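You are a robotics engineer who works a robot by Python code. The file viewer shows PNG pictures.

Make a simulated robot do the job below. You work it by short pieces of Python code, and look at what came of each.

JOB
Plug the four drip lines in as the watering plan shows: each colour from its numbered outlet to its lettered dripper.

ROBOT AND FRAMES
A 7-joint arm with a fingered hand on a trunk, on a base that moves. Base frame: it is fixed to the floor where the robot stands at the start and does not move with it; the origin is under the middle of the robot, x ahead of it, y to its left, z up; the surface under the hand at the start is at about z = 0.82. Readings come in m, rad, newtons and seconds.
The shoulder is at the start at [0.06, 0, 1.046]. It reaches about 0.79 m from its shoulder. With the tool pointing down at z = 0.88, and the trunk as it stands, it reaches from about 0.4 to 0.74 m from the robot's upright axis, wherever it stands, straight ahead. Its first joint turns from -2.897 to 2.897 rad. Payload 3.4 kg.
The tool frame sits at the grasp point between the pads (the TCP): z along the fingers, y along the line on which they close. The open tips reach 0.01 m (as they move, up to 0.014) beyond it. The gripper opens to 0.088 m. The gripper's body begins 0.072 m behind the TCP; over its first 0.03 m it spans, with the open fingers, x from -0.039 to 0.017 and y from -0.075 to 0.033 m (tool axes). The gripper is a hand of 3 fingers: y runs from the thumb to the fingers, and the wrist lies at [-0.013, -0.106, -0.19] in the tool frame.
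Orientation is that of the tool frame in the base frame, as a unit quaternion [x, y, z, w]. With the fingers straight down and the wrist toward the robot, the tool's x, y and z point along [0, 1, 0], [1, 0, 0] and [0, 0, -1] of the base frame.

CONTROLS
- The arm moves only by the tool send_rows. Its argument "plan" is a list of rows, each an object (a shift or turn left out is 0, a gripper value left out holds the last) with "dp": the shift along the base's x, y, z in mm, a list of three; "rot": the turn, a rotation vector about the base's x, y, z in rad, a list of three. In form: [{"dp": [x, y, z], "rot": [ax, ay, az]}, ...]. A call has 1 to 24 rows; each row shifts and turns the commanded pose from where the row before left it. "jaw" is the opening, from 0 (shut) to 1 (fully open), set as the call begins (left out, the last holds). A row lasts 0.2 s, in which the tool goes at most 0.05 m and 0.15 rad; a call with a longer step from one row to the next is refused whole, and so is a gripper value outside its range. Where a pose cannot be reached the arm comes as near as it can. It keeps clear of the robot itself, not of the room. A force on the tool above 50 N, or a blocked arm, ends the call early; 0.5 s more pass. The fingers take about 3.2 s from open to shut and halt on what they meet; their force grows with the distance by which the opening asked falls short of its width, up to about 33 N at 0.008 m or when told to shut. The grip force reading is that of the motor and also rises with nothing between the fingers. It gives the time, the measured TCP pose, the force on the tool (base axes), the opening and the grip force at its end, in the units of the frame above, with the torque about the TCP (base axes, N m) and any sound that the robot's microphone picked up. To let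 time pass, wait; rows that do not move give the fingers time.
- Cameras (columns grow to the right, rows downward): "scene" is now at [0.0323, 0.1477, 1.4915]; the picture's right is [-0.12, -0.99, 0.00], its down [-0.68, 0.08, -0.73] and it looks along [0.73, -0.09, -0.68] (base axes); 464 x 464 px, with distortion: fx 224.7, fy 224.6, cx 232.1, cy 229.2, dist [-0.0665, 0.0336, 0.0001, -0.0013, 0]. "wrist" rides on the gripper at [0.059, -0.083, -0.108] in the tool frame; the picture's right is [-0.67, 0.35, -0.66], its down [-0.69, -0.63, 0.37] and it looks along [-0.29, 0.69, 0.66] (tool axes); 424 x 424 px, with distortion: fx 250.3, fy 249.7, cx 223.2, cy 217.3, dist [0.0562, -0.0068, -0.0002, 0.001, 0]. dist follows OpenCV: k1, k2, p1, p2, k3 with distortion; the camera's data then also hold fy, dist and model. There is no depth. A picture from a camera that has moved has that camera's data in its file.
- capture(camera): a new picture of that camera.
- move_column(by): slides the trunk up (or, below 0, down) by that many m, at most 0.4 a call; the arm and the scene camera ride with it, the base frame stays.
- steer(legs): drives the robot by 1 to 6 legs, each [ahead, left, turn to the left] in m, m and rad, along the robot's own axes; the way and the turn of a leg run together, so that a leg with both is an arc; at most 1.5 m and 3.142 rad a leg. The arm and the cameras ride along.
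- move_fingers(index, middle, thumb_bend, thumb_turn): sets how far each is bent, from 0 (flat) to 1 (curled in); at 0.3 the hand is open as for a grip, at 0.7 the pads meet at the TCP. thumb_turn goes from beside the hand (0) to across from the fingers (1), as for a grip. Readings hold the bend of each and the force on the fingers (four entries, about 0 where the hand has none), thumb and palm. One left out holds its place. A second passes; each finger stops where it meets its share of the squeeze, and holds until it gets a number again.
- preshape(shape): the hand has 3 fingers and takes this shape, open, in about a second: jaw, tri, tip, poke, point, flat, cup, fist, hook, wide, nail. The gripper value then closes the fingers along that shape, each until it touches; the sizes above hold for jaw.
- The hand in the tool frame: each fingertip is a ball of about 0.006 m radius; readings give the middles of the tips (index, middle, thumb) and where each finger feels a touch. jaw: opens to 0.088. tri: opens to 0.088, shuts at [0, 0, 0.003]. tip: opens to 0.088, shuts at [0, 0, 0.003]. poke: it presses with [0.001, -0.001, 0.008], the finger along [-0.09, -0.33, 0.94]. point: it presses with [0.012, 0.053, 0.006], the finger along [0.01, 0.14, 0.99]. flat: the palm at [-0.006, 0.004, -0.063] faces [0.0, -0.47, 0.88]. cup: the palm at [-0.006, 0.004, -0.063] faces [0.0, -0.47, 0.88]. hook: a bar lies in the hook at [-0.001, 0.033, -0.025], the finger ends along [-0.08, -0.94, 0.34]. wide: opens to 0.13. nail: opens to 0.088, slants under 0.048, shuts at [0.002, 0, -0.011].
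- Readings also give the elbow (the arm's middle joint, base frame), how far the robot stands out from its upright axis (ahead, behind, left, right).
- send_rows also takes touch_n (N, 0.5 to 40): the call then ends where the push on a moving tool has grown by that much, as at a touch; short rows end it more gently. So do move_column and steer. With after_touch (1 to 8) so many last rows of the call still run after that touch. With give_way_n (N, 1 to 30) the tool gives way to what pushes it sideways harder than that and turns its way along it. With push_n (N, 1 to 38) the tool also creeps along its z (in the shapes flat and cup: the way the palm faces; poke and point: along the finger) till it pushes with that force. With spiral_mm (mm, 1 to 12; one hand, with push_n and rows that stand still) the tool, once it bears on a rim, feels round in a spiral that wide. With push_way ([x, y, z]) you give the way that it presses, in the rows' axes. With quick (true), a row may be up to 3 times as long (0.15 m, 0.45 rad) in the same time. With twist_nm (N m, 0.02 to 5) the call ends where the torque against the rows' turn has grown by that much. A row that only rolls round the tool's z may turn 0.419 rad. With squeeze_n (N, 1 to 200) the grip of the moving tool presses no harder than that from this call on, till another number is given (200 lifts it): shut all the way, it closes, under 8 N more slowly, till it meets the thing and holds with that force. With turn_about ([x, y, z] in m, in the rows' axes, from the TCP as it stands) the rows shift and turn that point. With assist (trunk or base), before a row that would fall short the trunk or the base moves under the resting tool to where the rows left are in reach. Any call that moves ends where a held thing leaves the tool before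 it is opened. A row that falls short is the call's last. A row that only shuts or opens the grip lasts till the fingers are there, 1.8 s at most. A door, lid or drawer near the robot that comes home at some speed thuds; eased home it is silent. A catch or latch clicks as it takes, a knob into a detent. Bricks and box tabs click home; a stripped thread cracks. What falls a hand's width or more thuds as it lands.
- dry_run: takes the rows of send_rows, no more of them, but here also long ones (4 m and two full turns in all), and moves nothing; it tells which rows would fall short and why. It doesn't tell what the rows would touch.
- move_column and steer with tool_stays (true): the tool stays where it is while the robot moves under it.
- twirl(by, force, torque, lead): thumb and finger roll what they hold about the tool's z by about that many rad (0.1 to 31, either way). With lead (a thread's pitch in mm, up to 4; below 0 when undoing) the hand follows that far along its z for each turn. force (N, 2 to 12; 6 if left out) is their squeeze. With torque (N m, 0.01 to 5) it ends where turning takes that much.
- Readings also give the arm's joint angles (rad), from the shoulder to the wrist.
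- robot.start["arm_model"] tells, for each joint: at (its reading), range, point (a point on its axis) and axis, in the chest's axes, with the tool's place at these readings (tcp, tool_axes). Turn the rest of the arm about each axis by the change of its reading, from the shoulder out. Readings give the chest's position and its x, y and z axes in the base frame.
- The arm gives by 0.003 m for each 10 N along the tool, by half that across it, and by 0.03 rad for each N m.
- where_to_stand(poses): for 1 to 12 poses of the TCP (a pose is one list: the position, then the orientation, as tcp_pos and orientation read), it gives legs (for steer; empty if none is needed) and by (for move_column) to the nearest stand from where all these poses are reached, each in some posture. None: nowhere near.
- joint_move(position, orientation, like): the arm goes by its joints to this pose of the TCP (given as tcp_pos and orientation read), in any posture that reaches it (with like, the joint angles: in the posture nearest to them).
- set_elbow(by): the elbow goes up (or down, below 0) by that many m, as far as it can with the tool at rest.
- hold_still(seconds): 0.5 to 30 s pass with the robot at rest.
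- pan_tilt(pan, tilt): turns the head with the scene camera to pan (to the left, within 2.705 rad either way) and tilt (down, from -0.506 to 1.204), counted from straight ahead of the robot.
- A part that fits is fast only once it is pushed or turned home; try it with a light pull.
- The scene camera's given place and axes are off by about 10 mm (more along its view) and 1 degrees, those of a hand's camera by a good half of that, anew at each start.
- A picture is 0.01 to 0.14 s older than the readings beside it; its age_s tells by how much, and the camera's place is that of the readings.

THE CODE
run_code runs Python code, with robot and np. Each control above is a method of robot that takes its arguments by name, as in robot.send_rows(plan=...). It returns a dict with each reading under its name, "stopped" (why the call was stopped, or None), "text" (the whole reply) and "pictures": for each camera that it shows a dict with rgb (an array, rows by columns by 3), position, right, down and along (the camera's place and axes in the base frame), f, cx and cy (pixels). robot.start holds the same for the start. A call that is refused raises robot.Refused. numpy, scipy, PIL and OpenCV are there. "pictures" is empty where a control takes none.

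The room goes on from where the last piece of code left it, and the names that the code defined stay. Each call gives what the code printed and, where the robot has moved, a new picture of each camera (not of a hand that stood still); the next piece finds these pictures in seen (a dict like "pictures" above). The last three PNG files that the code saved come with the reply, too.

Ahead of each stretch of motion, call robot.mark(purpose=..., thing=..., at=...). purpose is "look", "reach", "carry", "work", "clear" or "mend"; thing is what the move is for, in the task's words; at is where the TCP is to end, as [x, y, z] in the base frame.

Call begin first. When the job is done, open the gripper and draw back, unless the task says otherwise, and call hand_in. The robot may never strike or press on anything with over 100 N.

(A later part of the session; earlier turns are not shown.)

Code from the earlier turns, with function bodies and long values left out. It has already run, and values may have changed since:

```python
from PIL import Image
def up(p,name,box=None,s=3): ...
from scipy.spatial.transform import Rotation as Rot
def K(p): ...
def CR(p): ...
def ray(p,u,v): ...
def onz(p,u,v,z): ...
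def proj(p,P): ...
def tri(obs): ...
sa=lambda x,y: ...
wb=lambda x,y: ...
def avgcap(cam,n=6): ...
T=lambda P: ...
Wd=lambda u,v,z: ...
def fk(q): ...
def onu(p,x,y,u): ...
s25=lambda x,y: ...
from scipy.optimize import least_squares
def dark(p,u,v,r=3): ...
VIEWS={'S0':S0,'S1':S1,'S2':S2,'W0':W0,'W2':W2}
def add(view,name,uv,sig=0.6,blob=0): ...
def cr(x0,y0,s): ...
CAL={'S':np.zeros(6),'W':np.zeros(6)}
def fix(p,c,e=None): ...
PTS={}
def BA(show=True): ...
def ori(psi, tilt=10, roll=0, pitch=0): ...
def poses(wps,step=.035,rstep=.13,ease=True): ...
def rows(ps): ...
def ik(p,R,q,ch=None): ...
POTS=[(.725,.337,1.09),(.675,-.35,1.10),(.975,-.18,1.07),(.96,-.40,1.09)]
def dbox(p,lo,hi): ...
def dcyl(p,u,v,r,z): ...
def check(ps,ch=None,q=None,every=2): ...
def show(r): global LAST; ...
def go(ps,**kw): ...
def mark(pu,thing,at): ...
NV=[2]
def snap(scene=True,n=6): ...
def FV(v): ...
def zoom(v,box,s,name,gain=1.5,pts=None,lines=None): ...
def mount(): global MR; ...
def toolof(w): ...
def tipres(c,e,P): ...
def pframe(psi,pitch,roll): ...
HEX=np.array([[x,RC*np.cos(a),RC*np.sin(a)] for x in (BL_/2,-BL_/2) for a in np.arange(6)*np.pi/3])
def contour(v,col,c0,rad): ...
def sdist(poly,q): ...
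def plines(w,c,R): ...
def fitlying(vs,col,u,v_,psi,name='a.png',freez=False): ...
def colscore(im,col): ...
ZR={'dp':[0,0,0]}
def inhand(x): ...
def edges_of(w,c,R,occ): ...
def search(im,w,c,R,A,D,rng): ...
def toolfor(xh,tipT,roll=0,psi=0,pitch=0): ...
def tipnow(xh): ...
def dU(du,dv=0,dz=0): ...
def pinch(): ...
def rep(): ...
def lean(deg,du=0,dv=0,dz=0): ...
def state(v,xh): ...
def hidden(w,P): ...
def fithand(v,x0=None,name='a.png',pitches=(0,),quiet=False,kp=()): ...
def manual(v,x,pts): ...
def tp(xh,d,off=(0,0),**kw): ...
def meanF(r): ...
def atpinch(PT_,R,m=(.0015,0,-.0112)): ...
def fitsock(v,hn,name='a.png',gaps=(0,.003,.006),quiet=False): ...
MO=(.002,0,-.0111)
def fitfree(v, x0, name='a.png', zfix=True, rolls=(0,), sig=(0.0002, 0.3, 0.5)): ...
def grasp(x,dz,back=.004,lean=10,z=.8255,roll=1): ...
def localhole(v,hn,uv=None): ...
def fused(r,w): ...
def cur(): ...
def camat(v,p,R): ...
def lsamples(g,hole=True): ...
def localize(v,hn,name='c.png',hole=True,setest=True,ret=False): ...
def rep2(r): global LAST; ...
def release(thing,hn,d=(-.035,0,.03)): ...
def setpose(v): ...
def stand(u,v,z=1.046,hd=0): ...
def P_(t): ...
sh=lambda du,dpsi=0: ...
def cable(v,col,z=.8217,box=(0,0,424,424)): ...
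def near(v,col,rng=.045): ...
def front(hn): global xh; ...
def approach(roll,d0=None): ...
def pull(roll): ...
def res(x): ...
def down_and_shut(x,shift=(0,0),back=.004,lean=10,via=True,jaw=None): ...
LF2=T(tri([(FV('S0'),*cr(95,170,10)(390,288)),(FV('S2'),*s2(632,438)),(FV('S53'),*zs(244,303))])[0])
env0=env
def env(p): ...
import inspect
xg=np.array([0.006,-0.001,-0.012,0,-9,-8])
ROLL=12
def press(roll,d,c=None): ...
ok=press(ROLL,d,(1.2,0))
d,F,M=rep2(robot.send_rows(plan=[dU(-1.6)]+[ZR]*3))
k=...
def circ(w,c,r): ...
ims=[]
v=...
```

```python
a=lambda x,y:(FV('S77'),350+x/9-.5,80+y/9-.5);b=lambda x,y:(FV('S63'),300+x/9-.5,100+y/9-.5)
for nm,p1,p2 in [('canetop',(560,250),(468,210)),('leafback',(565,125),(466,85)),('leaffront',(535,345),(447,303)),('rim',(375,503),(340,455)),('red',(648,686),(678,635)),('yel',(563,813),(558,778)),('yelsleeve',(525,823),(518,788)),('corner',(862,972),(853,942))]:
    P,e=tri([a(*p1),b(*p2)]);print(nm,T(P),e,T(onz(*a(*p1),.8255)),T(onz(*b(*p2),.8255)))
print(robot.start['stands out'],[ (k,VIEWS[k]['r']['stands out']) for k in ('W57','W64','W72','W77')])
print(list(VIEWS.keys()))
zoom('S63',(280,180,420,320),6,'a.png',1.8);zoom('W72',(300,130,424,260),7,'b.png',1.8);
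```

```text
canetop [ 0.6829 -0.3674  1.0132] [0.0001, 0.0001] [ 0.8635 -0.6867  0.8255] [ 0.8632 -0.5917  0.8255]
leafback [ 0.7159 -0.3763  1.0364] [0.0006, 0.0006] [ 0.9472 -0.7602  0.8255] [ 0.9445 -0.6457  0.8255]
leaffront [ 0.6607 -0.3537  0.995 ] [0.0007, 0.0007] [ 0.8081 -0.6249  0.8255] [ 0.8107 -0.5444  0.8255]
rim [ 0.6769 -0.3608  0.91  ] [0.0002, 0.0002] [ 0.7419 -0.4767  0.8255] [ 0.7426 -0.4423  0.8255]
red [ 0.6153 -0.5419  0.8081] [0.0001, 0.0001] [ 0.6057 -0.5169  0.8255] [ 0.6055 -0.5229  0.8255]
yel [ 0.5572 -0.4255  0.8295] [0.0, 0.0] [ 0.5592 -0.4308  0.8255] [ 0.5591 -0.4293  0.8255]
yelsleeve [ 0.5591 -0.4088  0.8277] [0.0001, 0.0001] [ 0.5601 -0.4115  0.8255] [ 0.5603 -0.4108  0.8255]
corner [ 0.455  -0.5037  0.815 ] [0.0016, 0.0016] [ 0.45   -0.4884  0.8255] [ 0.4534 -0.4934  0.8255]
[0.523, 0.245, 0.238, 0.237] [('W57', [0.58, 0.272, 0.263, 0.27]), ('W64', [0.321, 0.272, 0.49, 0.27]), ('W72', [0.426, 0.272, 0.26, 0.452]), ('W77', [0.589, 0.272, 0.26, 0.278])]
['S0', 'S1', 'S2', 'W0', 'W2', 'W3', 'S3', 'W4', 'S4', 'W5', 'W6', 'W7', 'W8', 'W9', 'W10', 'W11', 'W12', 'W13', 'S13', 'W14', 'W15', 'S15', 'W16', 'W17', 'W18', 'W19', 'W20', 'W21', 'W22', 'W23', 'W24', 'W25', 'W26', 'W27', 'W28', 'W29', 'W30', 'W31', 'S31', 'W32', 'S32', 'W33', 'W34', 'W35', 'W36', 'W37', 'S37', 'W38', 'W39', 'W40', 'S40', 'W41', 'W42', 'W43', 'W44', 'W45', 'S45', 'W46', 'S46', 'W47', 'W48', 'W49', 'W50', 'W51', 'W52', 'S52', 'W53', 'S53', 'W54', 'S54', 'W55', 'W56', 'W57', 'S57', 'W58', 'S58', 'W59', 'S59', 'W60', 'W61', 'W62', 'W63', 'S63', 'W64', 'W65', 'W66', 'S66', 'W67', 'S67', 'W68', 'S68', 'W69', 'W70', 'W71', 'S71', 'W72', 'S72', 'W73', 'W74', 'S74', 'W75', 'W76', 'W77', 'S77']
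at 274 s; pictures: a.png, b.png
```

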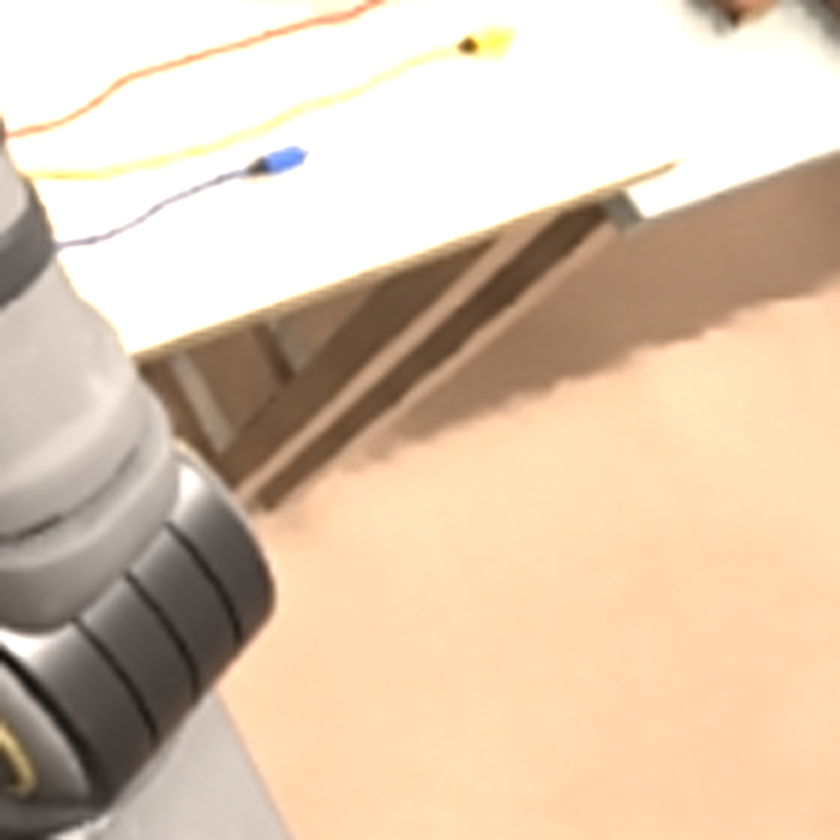

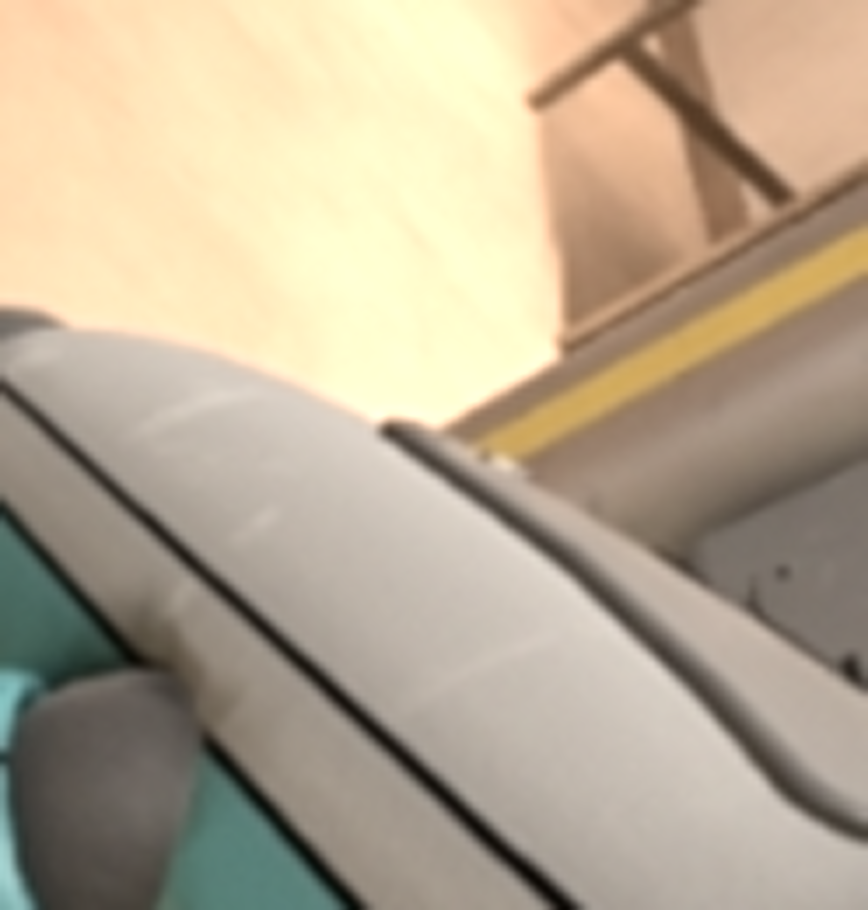

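```python
POTS[1]=(0.680,-0.364,1.02)
LF3=np.array([.661,-.354,.995]);LF4=np.array([.716,-.376,1.036])
def env(p): return min(env0(p),(np.linalg.norm(p-LF2)-.008,'leaf2'),(np.linalg.norm(p-LF3)-.006,'leaf3'),(np.linalg.norm(p-LF4)-.006,'leaf4'))
ride=((.567,.075,.94),ori(-75,5,18))
ps=poses([((.69,.09,.93),ori(-28,7,14)),ride],step=.04);q=check(ps,every=3)
SV=-.32;ch=stand(.24,SV)
for f in np.linspace(0,1,13):
    check([(ps[-1][0]+Wd(-.012*f,(SV-.27)*f,0),ps[-1][1])],ch=stand(.252-.012*f,.27+(SV-.27)*f),q=q)
print('red');q2=check([P_(atpinch(np.array([.612,-.535,.81]),ori(-100,10,1,pi),MO)) for pi in(-15,-35)],ch=ch,q=q,every=1)
print('yel');check([P_(grasp([.559,-.43,.8255,-93],0,lean=le)) for le in(-8,-4)],ch=ch,q=q2,every=1)
for hn,ro in(('D',12),('D',25),('C',27),('C',35)):
    print(hn,ro);check([P_(toolfor(xg,T(PTS[hn])+[d,0,0],ro)) for d in (-.056,.014)],ch=ch,q=[-.2,.6,-.1,1.4,-.2,.9,1.9],every=1)
```

```text
0 [0.764 0.1   0.911] [ 0.09  0.51 -0.18  1.64 -0.43  0.88  1.75] err 0.000 clr 0.099 ('fing', 'man')
3 [0.69 0.09 0.93] [ 0.06  0.32 -0.27  1.85 -0.4   0.99  2.03] err 0.000 clr 0.116 ('wr', 'leaf2')
6 [0.628 0.082 0.937] [ 0.06  0.19 -0.34  2.   -0.35  1.08  2.28] err 0.000 clr 0.143 ('wr', 'leaf2')
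9 [0.575 0.076 0.94 ] [ 0.1   0.09 -0.4   2.1  -0.28  1.15  2.51] err 0.000 clr 0.177 ('wr', 'leaf2')
10 [0.567 0.075 0.94 ] [ 0.1   0.08 -0.41  2.11 -0.27  1.16  2.55] err 0.000 clr 0.183 ('wr', 'leaf2')
0 [0.567 0.075 0.94 ] [ 0.1   0.08 -0.4   2.11 -0.27  1.16  2.55] err 0.000 clr 0.183 ('wr', 'leaf2')
0 [0.566 0.026 0.94 ] [ 0.1   0.08 -0.4   2.11 -0.27  1.16  2.55] err 0.000 clr 0.225 ('wr', 'leaf2')
0 [ 0.565 -0.023  0.94 ] [ 0.1   0.08 -0.4   2.11 -0.27  1.16  2.55] err 0.000 clr 0.270 ('wr', 'leaf2')
0 [ 0.564 -0.072  0.94 ] [ 0.1   0.08 -0.4   2.11 -0.27  1.16  2.55] err 0.000 clr 0.226 ('cam', 'cane1')
0 [ 0.563 -0.122  0.94 ] [ 0.1   0.08 -0.4   2.11 -0.27  1.16  2.55] err 0.000 clr 0.180 ('cam', 'cane1')
0 [ 0.562 -0.171  0.94 ] [ 0.1   0.08 -0.4   2.11 -0.27  1.16  2.55] err 0.000 clr 0.136 ('cam', 'cane1')
0 [ 0.561 -0.22   0.94 ] [ 0.1   0.08 -0.4   2.11 -0.27  1.16  2.55] err 0.000 clr 0.096 ('cam', 'cane1')
0 [ 0.56  -0.269  0.94 ] [ 0.1   0.08 -0.4   2.11 -0.27  1.16  2.55] err 0.000 clr 0.064 ('cam', 'cane1')
0 [ 0.559 -0.318  0.94 ] [ 0.1   0.08 -0.4   2.11 -0.27  1.16  2.55] err 0.000 clr 0.049 ('cam', 'cane1')
0 [ 0.558 -0.368  0.94 ] [ 0.1   0.08 -0.4   2.11 -0.27  1.16  2.55] err 0.000 clr 0.057 ('cam', 'cane1')
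0 [ 0.557 -0.417  0.94 ] [ 0.1   0.08 -0.4   2.11 -0.27  1.16  2.55] err 0.000 clr 0.067 ('fl', 'cane1')
0 [ 0.556 -0.466  0.94 ] [ 0.1   0.08 -0.4   2.11 -0.27  1.16  2.55] err 0.000 clr 0.084 ('fl', 'cane1')
0 [ 0.555 -0.515  0.94 ] [ 0.1   0.08 -0.4   2.11 -0.27  1.16  2.55] err 0.000 clr 0.113 ('fl', 'cane1')
red
0 [ 0.613 -0.532  0.799] [ 0.27  0.94 -0.35  1.43  0.12  1.43  2.66] err 0.000 clr 0.075 ('fl', 'pot1')
1 [ 0.613 -0.529  0.801] [ 0.47  1.03 -0.26  1.26  0.23  1.63  2.41] err 0.000 clr 0.108 ('palm', 'pot1')
yel
0 [ 0.56  -0.422  0.815] [ 0.07  0.62 -0.29  1.94  0.1   1.25  2.72] err 0.000 clr 0.001 ('fl', 'pot1')
1 [ 0.56  -0.423  0.815] [ 0.02  0.61 -0.31  1.95  0.07  1.23  2.79] err 0.000 clr -0.004 ('wr', 'cane1')
D 12
0 [ 0.79  -0.316  0.856] [-0.33  0.69 -0.23  1.57 -0.41  0.87  2.06] err 0.000 clr 0.017 ('palm', 'pot1')
1 [ 0.86  -0.316  0.856] [-0.24  0.95 -0.18  1.11 -0.35  1.05  1.94] err 0.000 clr 0.000 ('fing', 'D')
D 25
0 [ 0.79  -0.313  0.856] [-0.15  0.64 -0.12  1.6  -0.21  0.8   1.85] err 0.000 clr 0.011 ('palm', 'pot1')
1 [ 0.86  -0.313  0.856] [-0.1   0.91 -0.09  1.14 -0.18  0.99  1.79] err 0.000 clr 0.002 ('fing', 'D')
C 27
0 [ 0.791 -0.163  0.857] [-0.4   0.74 -0.06  1.42 -0.21  0.93  2.14] err 0.000 clr 0.043 ('cam', 'C')
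1 [ 0.861 -0.163  0.857] [-0.34  1.04 -0.05  0.89 -0.19  1.15  2.04] err 0.000 clr 0.001 ('fing', 'C')
C 35
0 [ 0.791 -0.161  0.857] [-0.3   0.71 -0.    1.48 -0.1   0.85  2.03] err 0.000 clr 0.043 ('cam', 'C')
1 [ 0.861 -0.161  0.857] [-0.26  0.99  0.    0.98 -0.09  1.06  1.97] err 0.000 clr 0.002 ('fing', 'C')
at 274 s; pictures: none, as the robot has not moved
```

```python
mark('reach','red line, free plug',(.612,-.535,.80))
r=go(ps,jaw=.3)
assert not r['stopped']
r=show(robot.steer(legs=[[-.015,-.59,0]]))
k=snap();zoom('W%d'%k,(0,0,424,424),2.4,'a.png',1.3);zoom('S%d'%k,(0,0,464,464),2.4,'b.png',1.2);print(r['robot x, y, heading'])
```

```text
t 277.6 stop None | T [0.566  0.076  0.9415] x [ 0.2351 -0.968   0.0877] z [ 0.3221 -0.0076 -0.9467] F [ 0.1 -0.8  0.2] w 0.0259 g 0.1 [0.0, 0.0, 0.0, 0.0, 0.1, 0.0]
  q [0.091, 0.079, -0.419, 2.115, -0.278, 1.157, 2.548] chest [0.2516 0.2701 1.0461] elbow [0.3613 0.2539 1.3025] tips [[0.0026, 0.0184, -0.0098], [-0.0065, -0.0034, -0.04], [0.0013, -0.0196, -0.0116]]
  > joints allow a turn about the tool's z of: [1.92, -1.047]
t 285.0 stop stopped in leg 1: the robot was blocked (the scanner: something stands in the base's way); the commanded pose is now the measured one | T [ 0.5564 -0.4108  0.9421] x [ 0.2362 -0.9677  0.0878] z [ 0.3219 -0.0074 -0.9468] F [ 1.1  0.3 -0.6] w 0.0259 g 0.0 [0.0, 0.0, 0.0, 0.0, 0.0, 0.0]
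  q [0.091, 0.079, -0.419, 2.115, -0.276, 1.159, 2.548] chest [ 0.2418 -0.2164  1.0455] elbow [ 0.3538 -0.237   1.3055] tips [[0.0026, 0.0184, -0.0098], [-0.0065, -0.0034, -0.04], [0.0013, -0.0196, -0.0116]]
  > stops so far: 1
  > stopped in leg 1: the robot was blocked (the scanner: something stands in the base's way); the commanded pose is now the measured one
view 78
[0.2702, -0.186, 0.135]
at 285 s; pictures: scene, wrist, a.png, b.png
```

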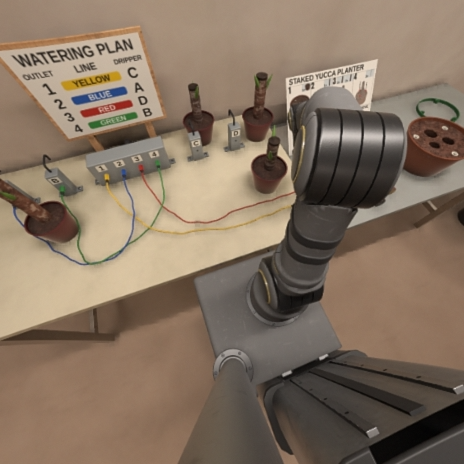

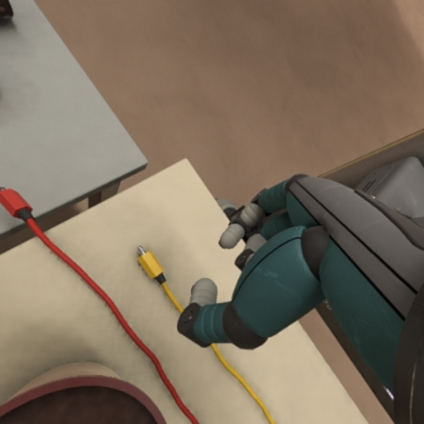

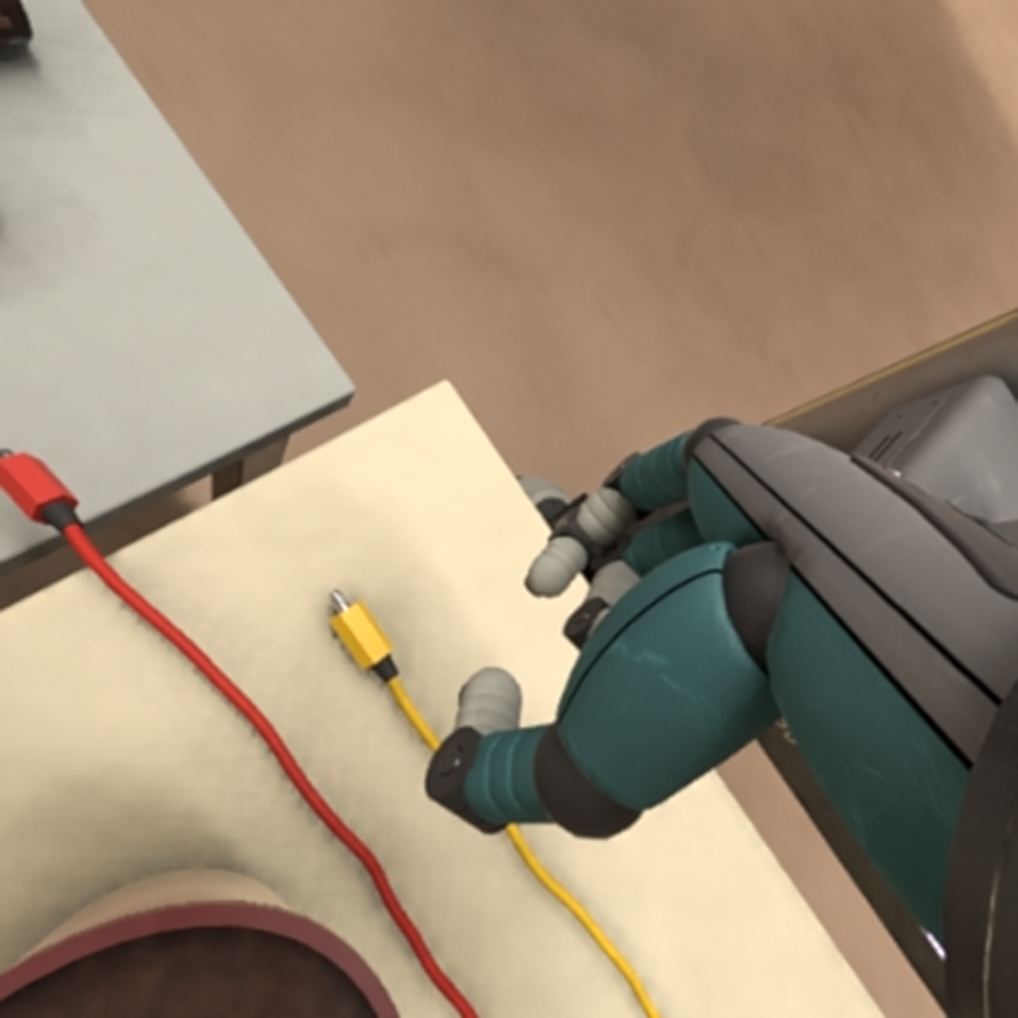

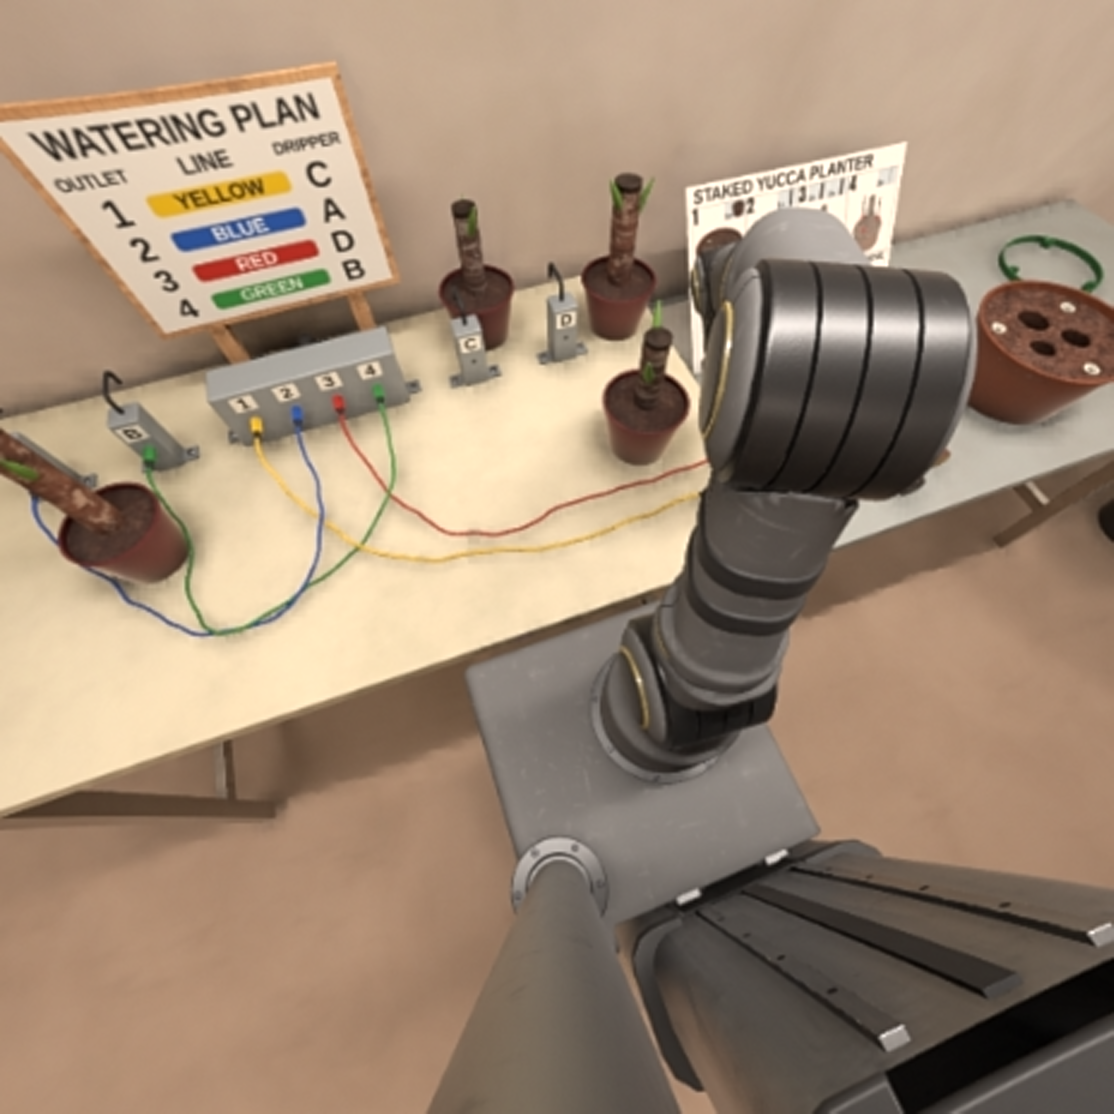

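```python
setpose('W78');zoom('W78',(0,170,80,250),12,'a.png',1.3)
xy=fitlying(['W78'],'yellow',.559,-.43,-92,'b.png');xy=fitfree('W78',xy,'b.png')
for v in VIEWS:
    if v[0]=='W' and v not in('W78',) and int(v[1:])>=30:
        try:
            w=FV(v);P=Wd(.613,-.538,.81);q_=proj(w,P)[0]
            if (P-w['position'])@w['along']>0 and 0<q_[0]<424 and 0<q_[1]<424: print(v,q_,np.linalg.norm(P-w['position']),T(w['position']))
        except Exception as e: print(v,e)
```

```text
['W78'] [  0.5611  -0.4256   0.8261 -91.33  ] inl 0.8
W78 [  0.5609  -0.4261   0.8261 -91.047    0.0421   0.3239] score 1687
W30 [381.2448 140.4282] 0.7282301147600728 [0.8634 0.1239 0.982 ]
W31 [381.157 140.445] 0.7281367450414572 [0.8633 0.1238 0.9821]
W34 [140.3736 164.1213] 0.3825824082033191 [ 0.6778 -0.1885  0.9515]
W36 [243.9044  26.0215] 0.5499860241424694 [ 0.7847 -0.0329  0.9436]
W37 [243.8724  25.5693] 0.5494287856976533 [ 0.7842 -0.0332  0.9432]
W38 [245.9294  19.5554] 0.5418395697043105 [ 0.7847 -0.0411  0.9413]
W39 [240.6335  28.89  ] 0.5457080965029381 [ 0.7849 -0.0412  0.9563]
W40 [349.3863 143.3369] 0.6625776832295003 [0.8272 0.0649 0.9821]
W41 [355.9298 151.2716] 0.6688975552258274 [0.8578 0.0599 0.9833]
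W42 [365.3258 159.4138] 0.682063327324569 [0.8912 0.0602 0.9831]
W43 [366.0271 158.9459] 0.6840474681556671 [0.893  0.0621 0.9815]
W44 [367.4557 159.8367] 0.6868541457311438 [0.8967 0.0637 0.9808]
W45 [344.846  159.0477] 0.6787792576016349 [0.857  0.0626 1.0113]
W63 [374.2241  96.1491] 0.8137600523917905 [0.8364 0.1996 1.0713]
W74 [399.734   73.7137] 0.7536183513309282 [0.8317 0.1584 0.9975]
W75 [410.0952  88.2104] 0.7684195455858802 [0.8906 0.1544 0.9945]
W76 [414.4701  92.362 ] 0.77709910657725 [0.9052 0.1579 0.9952]
W77 [368.4679  83.9397] 0.7609171102447823 [0.8241 0.1544 1.0444]
at 285 s; pictures: a.png, b.png
```

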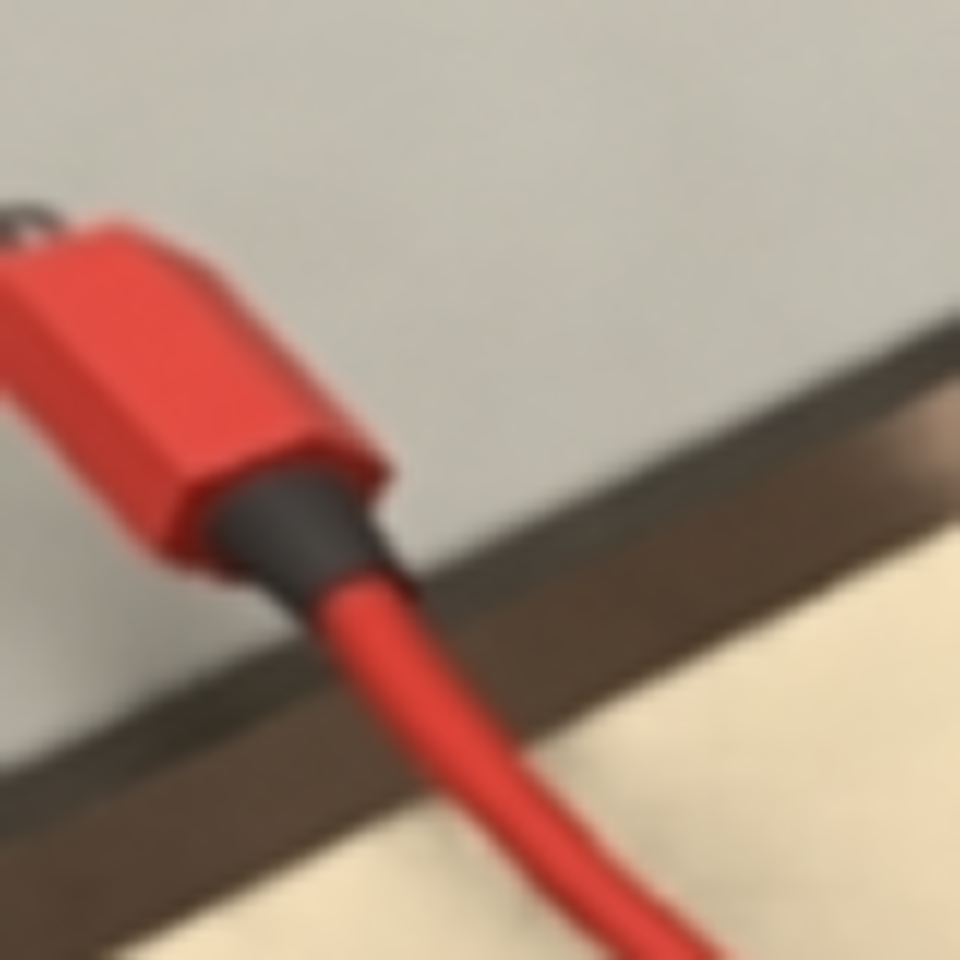

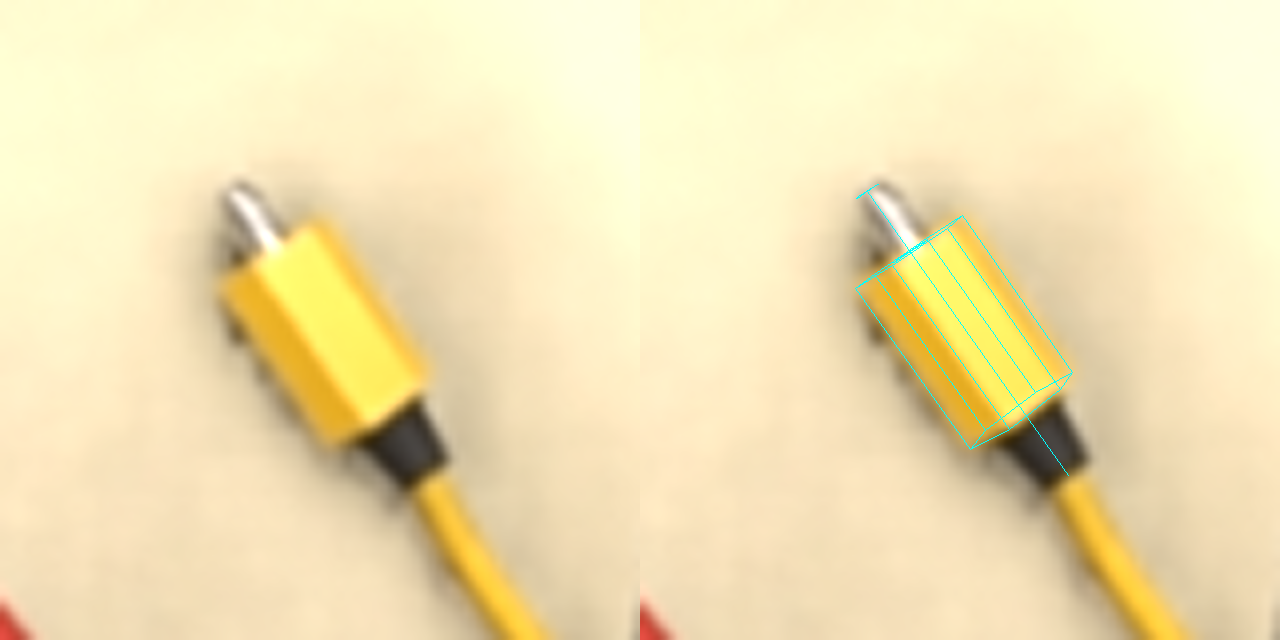

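```python
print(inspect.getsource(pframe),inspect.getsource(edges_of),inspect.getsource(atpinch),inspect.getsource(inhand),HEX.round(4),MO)
def fitair(vs,x0,name='a.png',inits=None,prior=None,psig=.003):
    W=[]
    for v in vs:
        w=fix(VIEWS[v],CAL['W']);p,Rt=toolof(VIEWS[v]);tips=np.array(VIEWS[v]['r']['fingertips'])
        q0_=np.clip(proj(w,Wd(*x0[:3]))[0].astype(int),60,424-60)-60
        tq=proj(w,p+Rt@tips[2])[0]-q0_;iq=proj(w,p+Rt@tips[0])[0]-q0_;im=VIEWS[v]['rgbf'][q0_[1]:q0_[1]+120,q0_[0]:q0_[0]+120];w0=w;w=dict(w);w['cx']-=q0_[0];w['cy']-=q0_[1]
        occ=(lambda tq,q0_:lambda q:min(q)<3 or max(q)>116 or np.hypot(*(q-tq))<16 or (-19<q[0]-tq[0] and q[1]>tq[1]) or (q[0]+q0_[0]-236)>(285-q0_[1]-q[1])*.45)(tq,q0_)
        W.append((w,im,occ,w0))
    wp=lambda x:(Wd(*x[:3]),pframe(*x[3:]));prior=np.array(x0[:3] if prior is None else prior)
    def run(xi,rngs):
        x=np.array(xi,float)
        for rng in rngs:
            c,R=wp(x);E=[]
            for w,im,occ,_ in W:
                A,D=edges_of(w,c,R,occ);E.append((A,)+search(im,w,c,R,A,D,rng))
            def res(x):
                c,R=wp(x);return np.concatenate([((proj(w[0],c+A@R.T)-e)*n).sum(1)*wt/.5 for w,(A,e,n,wt,gm) in zip(W,E)]+[(x[:3]-prior)/psig])
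            s=least_squares(res,x,x_scale=[.001]*3+[2]*3,loss='cauchy',f_scale=1.5,max_nfev=15);x=s.x
        wt=np.concatenate([e[3] for e in E]);gm=np.concatenate([e[4] for e in E])
        return (np.minimum(gm,20)*np.exp(-(s.fun[:len(wt)]/np.maximum(wt,.01)*.5/.6)**2)*(wt>0)).sum(),x,s
    out=sorted([run(xi,(4,3,2,2,1.5)) for xi in (inits or [x0])],key=lambda t:-t[0]);score,x,s=out[0];c,R=wp(x)
    for o in out[:3]:print('  ',o[1],round(o[0]))
    ims=[]
    for v,w in zip(vs,W):
        q=np.clip(proj(w[3],c)[0].astype(int),40,384);box=(q[0]-40,q[1]-40,q[0]+40,q[1]+40);ims.append(np.hstack([zoom(v,box,7,None,1.3),zoom(v,box,7,None,1.3,lines=plines(w[3],c,R))]))
    Image.fromarray(np.vstack(ims)).save(name);print(vs,x,'sd',np.sqrt(np.diag(np.linalg.pinv(s.jac.T@s.jac))));return x
P,e=tri([(FV('W78'),13.8,202),b(678,635),a(648,686)]);print(T(P),e)
P2,e=tri([(FV('W78'),25.7,214.5),b(650,636),a(622,688)]);print(T(P2),e)
x0=np.r_[T(P),-90,-30,0]
xr=fitair(['W78'],x0,inits=[np.r_[T(P),-90,pi,ro] for pi in(-20,-35) for ro in(-20,0,20)])
```

```text
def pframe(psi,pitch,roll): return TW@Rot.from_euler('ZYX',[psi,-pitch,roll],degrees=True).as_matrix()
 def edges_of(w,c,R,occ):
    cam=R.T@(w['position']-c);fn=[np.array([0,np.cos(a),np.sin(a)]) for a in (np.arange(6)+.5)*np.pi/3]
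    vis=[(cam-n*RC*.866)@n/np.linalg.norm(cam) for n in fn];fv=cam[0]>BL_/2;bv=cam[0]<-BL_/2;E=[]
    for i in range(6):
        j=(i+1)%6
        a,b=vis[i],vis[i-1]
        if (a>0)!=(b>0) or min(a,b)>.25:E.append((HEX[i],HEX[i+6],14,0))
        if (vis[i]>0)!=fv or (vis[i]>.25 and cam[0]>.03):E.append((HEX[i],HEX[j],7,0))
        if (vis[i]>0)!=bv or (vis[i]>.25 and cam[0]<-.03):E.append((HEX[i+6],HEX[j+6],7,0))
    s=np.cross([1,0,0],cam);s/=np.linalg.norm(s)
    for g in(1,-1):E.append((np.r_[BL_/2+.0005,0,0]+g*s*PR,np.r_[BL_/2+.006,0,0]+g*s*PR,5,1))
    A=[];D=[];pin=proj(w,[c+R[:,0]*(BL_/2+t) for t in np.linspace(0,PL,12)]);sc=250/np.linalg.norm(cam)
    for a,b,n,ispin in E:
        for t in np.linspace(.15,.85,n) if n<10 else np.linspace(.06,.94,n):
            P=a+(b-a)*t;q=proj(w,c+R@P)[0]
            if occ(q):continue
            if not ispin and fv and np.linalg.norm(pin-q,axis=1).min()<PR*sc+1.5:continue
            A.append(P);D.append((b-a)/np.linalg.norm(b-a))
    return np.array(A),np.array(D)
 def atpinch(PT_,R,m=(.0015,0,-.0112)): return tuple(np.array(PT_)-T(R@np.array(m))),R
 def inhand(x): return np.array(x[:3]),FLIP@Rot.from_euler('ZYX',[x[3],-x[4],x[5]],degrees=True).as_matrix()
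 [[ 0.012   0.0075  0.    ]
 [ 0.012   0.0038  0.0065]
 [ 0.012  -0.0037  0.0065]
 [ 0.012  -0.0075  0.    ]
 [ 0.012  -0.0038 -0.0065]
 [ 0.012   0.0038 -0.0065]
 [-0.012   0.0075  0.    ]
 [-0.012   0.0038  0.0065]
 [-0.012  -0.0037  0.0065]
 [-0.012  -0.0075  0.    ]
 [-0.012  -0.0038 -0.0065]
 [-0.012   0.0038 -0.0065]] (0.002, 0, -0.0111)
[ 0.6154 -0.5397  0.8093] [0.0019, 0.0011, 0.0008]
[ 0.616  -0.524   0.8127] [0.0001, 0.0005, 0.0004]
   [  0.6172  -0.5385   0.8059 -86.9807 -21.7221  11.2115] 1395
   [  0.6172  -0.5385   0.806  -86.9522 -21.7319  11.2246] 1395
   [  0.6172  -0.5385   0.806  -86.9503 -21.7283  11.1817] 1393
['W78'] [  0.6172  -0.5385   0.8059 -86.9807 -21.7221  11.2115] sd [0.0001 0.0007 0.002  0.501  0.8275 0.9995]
at 285 s; pictures: a.png
```

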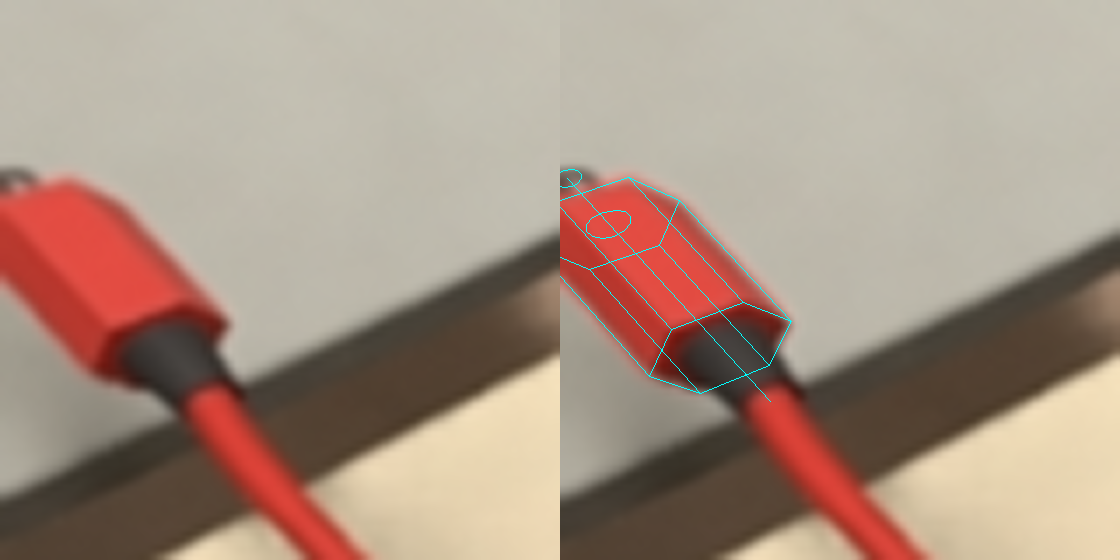

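```python
P,e=tri([(FV('W78'),354/2.4-.5,391/2.4-.5),(FV('S63'),386.5,216.2)]);print('gray corner',T(P),e)
def airgrasp(x,off=(0,0,0),rel=-18,lean=11):
    R=ori(x[3],lean,x[5]-rel,x[4]);return atpinch(x[:3],R,np.array([.0065,-.0008,-.0117])+off)
t=airgrasp(xr,(.008,0,.035))
ps=poses([((.59,-.49,.90),ori(-82,7,24,-10)),t],step=.03);q=check(ps,every=1);check([P_(airgrasp(xr))],q=q)
tx=robot.dry_run(plan=rows(ps+[P_(airgrasp(xr))]))['text'];print(tx);assert 'every row' in tx and T(P)[2]<.77
mark('reach','red line, free plug',airgrasp(xr)[0])
r=go(ps)
k=snap(False);v='W%d'%k;setpose(v)
xr1=fitair([v],xr,'b.png',psig=.005)
xr2=fitair(['W78',v],xr1,'a.png',psig=.005)
```

```text
gray corner [ 0.4539 -0.5457  0.711 ] [0.0002, 0.0002]
0 [ 0.563 -0.425  0.937] [ 0.12  0.14 -0.44  2.06 -0.23  1.15  2.49] err 0.000 clr 0.065 ('fl', 'cane1')
1 [ 0.574 -0.451  0.927] [ 0.19  0.25 -0.47  1.95 -0.12  1.14  2.38] err 0.000 clr 0.066 ('fl', 'cane1')
2 [ 0.584 -0.475  0.913] [ 0.28  0.38 -0.47  1.84 -0.01  1.15  2.28] err 0.000 clr 0.075 ('fl', 'cane1')
3 [ 0.593 -0.496  0.894] [ 0.37  0.5  -0.46  1.73  0.11  1.16  2.21] err 0.000 clr 0.086 ('thumb', 'pot1')
4 [ 0.599 -0.512  0.87 ] [ 0.45  0.62 -0.44  1.64  0.2   1.17  2.16] err 0.000 clr 0.092 ('palm', 'pot1')
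5 [ 0.604 -0.524  0.843] [ 0.53  0.73 -0.41  1.56  0.28  1.17  2.14] err 0.000 clr 0.097 ('palm', 'pot1')
6 [ 0.606 -0.528  0.829] [ 0.56  0.78 -0.39  1.52  0.31  1.17  2.13] err 0.000 clr 0.101 ('palm', 'pot1')
0 [ 0.622 -0.53   0.797] [ 0.57  0.89 -0.37  1.44  0.34  1.15  2.14] err 0.000 clr 0.093 ('fl', 'pot1')
every row is in reach
fingertips at the last pose, as now bent (base frame): [[0.661, -0.451, 0.797], [0.666, -0.449, 0.835], [0.695, -0.452, 0.815]]
t 287.7 stop None | T [ 0.6037 -0.5277  0.831 ] x [-0.0369 -0.9775 -0.2076] z [ 0.4686  0.1666 -0.8676] F [ 0.5  0.2 -0.1] w 0.026 g 0.0 [0.1, 0.0, 0.0, 0.1, 0.0, 0.1]
  q [0.559, 0.768, -0.389, 1.536, 0.304, 1.169, 2.124] chest [ 0.2419 -0.2167  1.0455] elbow [ 0.4719 -0.3367  1.2104] tips [[0.0026, 0.0184, -0.0098], [-0.0065, -0.0034, -0.04], [0.0013, -0.0196, -0.0116]]
  > joints allow a turn about the tool's z of: [1.396, -6.283]
  > stops so far: 1
view 79
   [  0.6172  -0.5378   0.809  -87.1714 -20.0572  10.9452] 1710
['W79'] [  0.6172  -0.5378   0.809  -87.1714 -20.0572  10.9452] sd [0.0001 0.0004 0.0007 0.3195 1.4449 0.669 ]
   [  0.6172  -0.5377   0.8088 -86.9695 -21.305   11.1565] 2989
['W78', 'W79'] [  0.6172  -0.5377   0.8088 -86.9695 -21.305   11.1565] sd [0.     0.0001 0.0001 0.2594 0.6134 0.5406]
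at 288 s; pictures: scene, wrist, b.png, a.png
```

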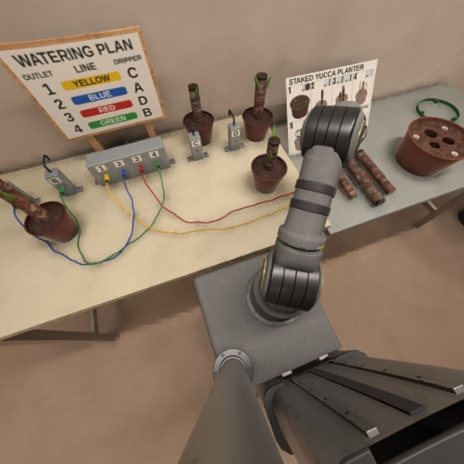

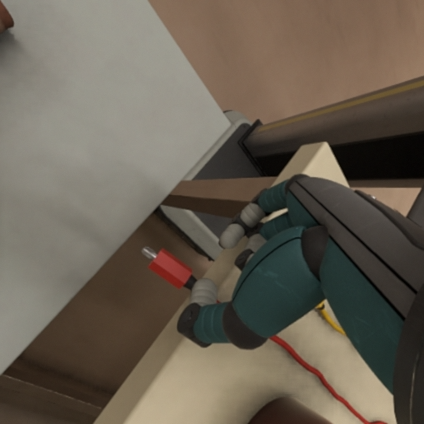

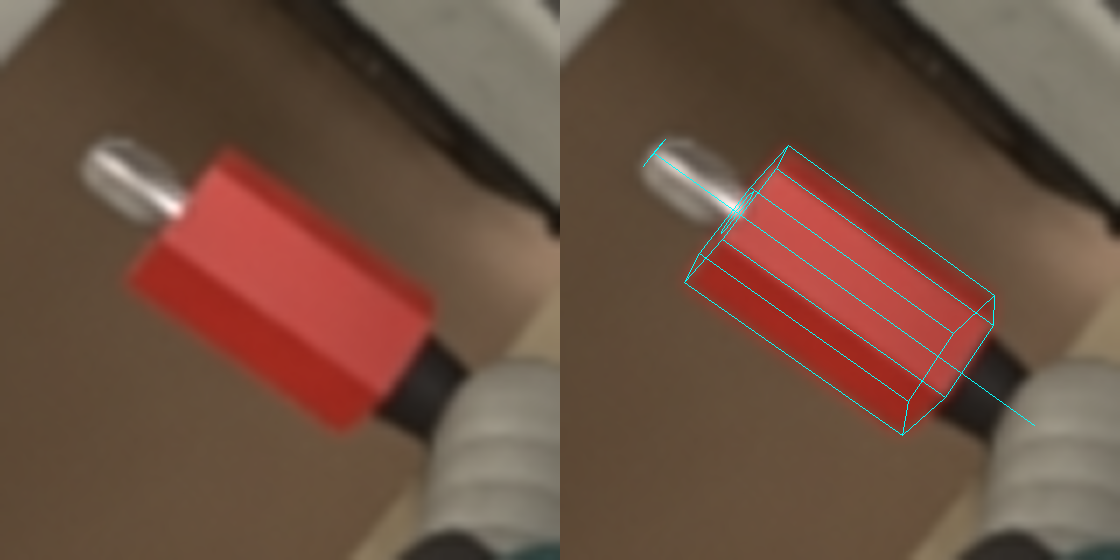

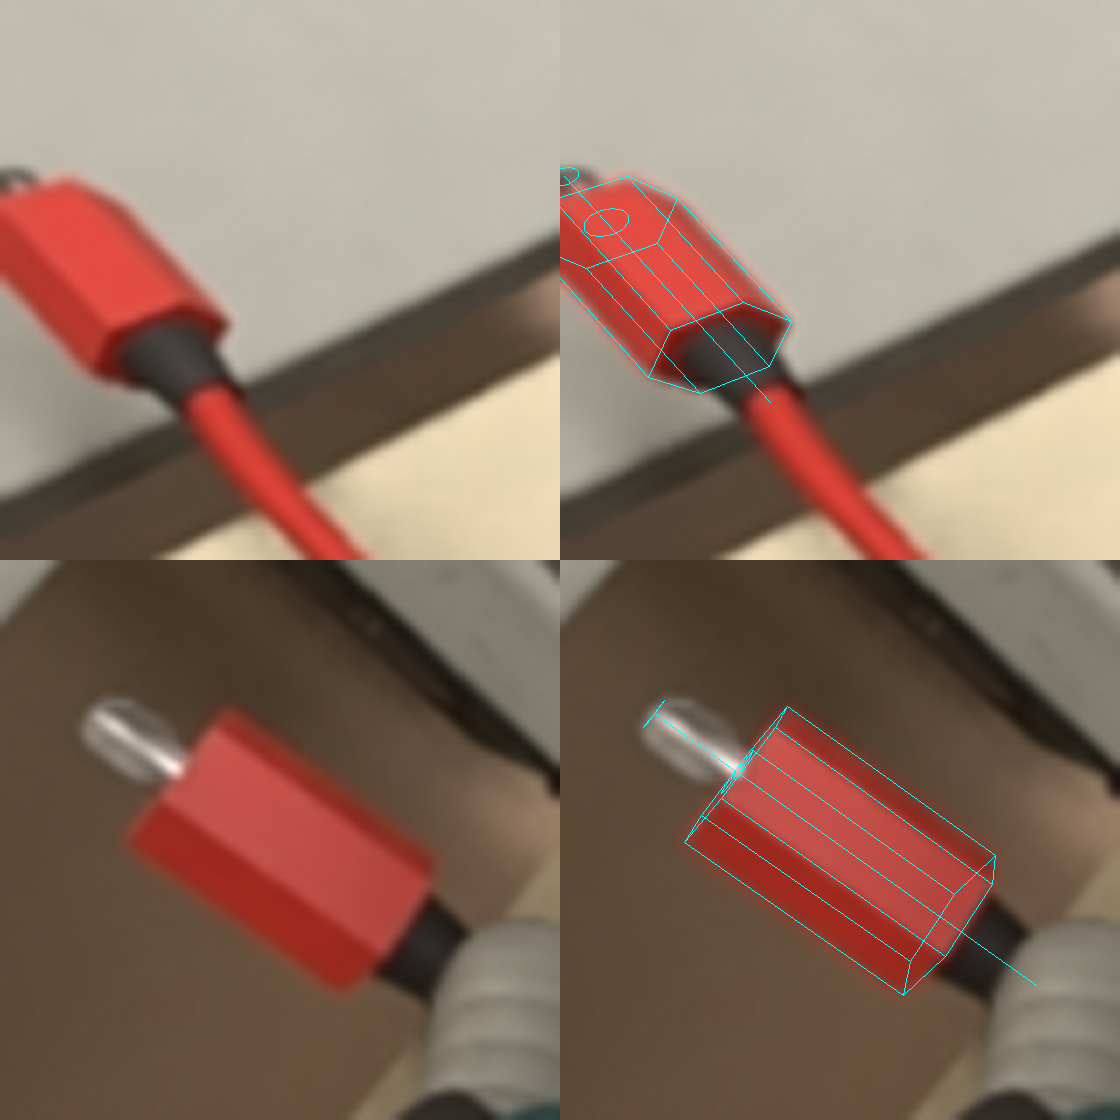

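```python
xr=xr2
r=go(poses([airgrasp(xr,(0,0,.012),lean=12),airgrasp(xr,lean=12)],step=.012),jaw=.2)
k=snap(False);v='W%d'%k;setpose(v)
xr3=fitair([v],xr,'a.png',psig=.0008)
p,R=cur();print('in tool',R.T@(Wd(*xr3[:3])-p),R.T@(Wd(*xr[:3])-p))
```

```text
t 289.0 stop None | T [ 0.6219 -0.529   0.8003] x [-0.0502 -0.9809 -0.1879] z [ 0.4728  0.1423 -0.8696] F [-0.3 -0.2 -0.2] w 0.0173 g 0.0 [0.1, 0.1, 0.0, 0.0, 0.0, 0.1]
  q [0.548, 0.866, -0.372, 1.473, 0.332, 1.121, 2.164] chest [ 0.242  -0.2168  1.0455] elbow [ 0.4829 -0.3387  1.1895] tips [[0.0024, 0.0141, -0.0107], [-0.0065, -0.0034, -0.04], [0.0018, -0.0153, -0.0122]]
  > joints allow a turn about the tool's z of: [1.396, -6.283]
  > stops so far: 1
view 80
   [  0.6183  -0.5367   0.8073 -86.6556 -17.8223  14.1556] 1079
['W80'] [  0.6183  -0.5367   0.8073 -86.6556 -17.8223  14.1556] sd [0.0001 0.0004 0.0006 0.5014 2.2008 0.7326]
in tool [ 0.0056  0.0001 -0.0102] [ 0.0063  0.0002 -0.0121]
at 289 s; pictures: scene, wrist, a.png
```

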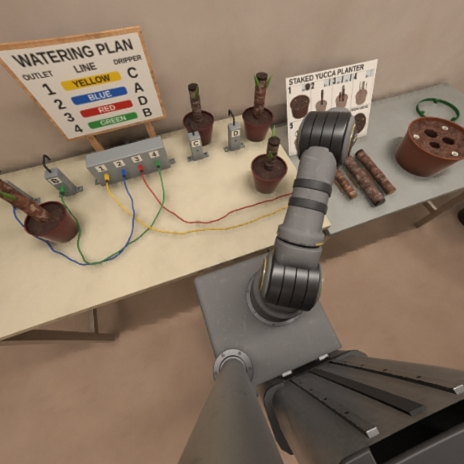

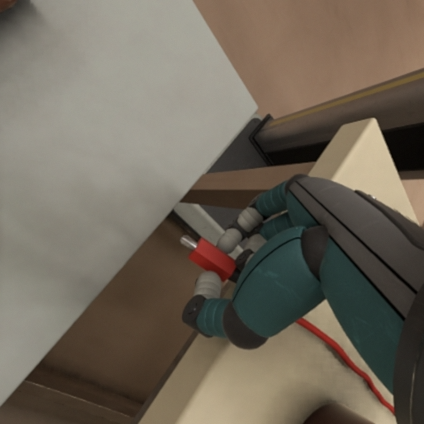

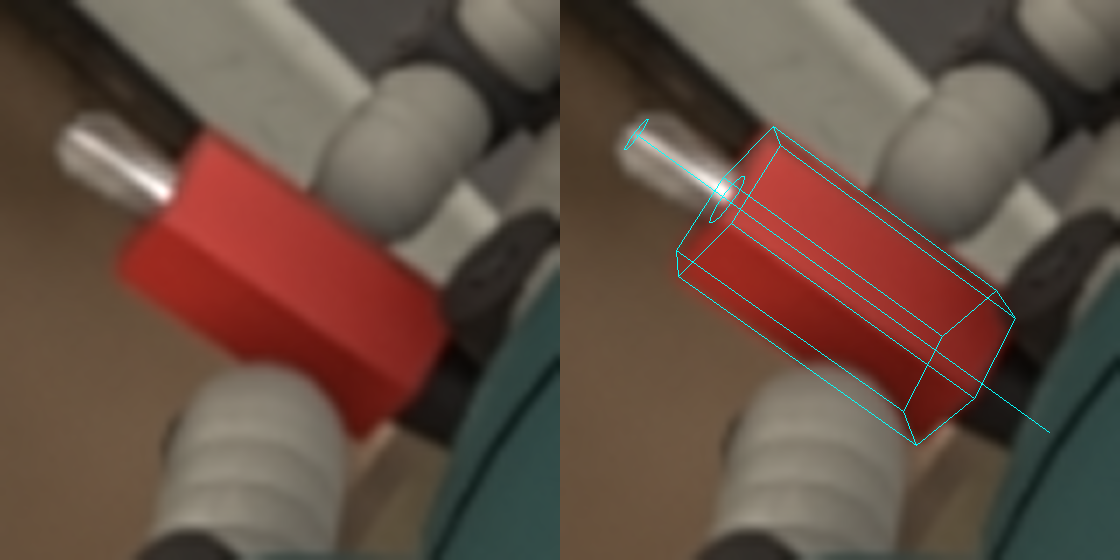

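```python
r=show(robot.send_rows(plan=[ZR]*2,jaw=0,squeeze_n=5))
k=snap(False);v='W%d'%k;setpose(v);xh=fithand(v,pitches=(-10,))
```

```text
t 290.4 stop None | T [ 0.6218 -0.529   0.7999] x [-0.0507 -0.9811 -0.1866] z [ 0.4716  0.1412 -0.8705] F [0.2 0.6 0.3] w 0.0099 g 5.1 [3.6, 0.0, 0.0, 0.0, 3.6, 0.1]
  q [0.548, 0.866, -0.372, 1.473, 0.333, 1.119, 2.164] chest [ 0.242  -0.2168  1.0455] elbow [ 0.4824 -0.3424  1.19  ] tips [[0.0026, 0.0089, -0.0109], [-0.007, -0.0033, -0.0454], [0.0013, -0.0122, -0.0119]]
  > mean force: [0.2, -0.06, -0.11]
  > touch: [[0.0017, 0.0044, -0.0117], -, [0.0024, -0.0082, -0.0124]]
  > joints allow a turn about the tool's z of: [1.396, -6.283]
  > stops so far: 1
view 81
W81 inhand [  0.0062  -0.0004  -0.0113   1.0718 -11.9393 -24.1727] sd [0.0002 0.0004 0.0004 1.0222 1.2813 0.6736] score 1373 mid [ 0.0019 -0.0015 -0.0114] yaw0 3.5
at 291 s; pictures: scene, wrist, a.png
```

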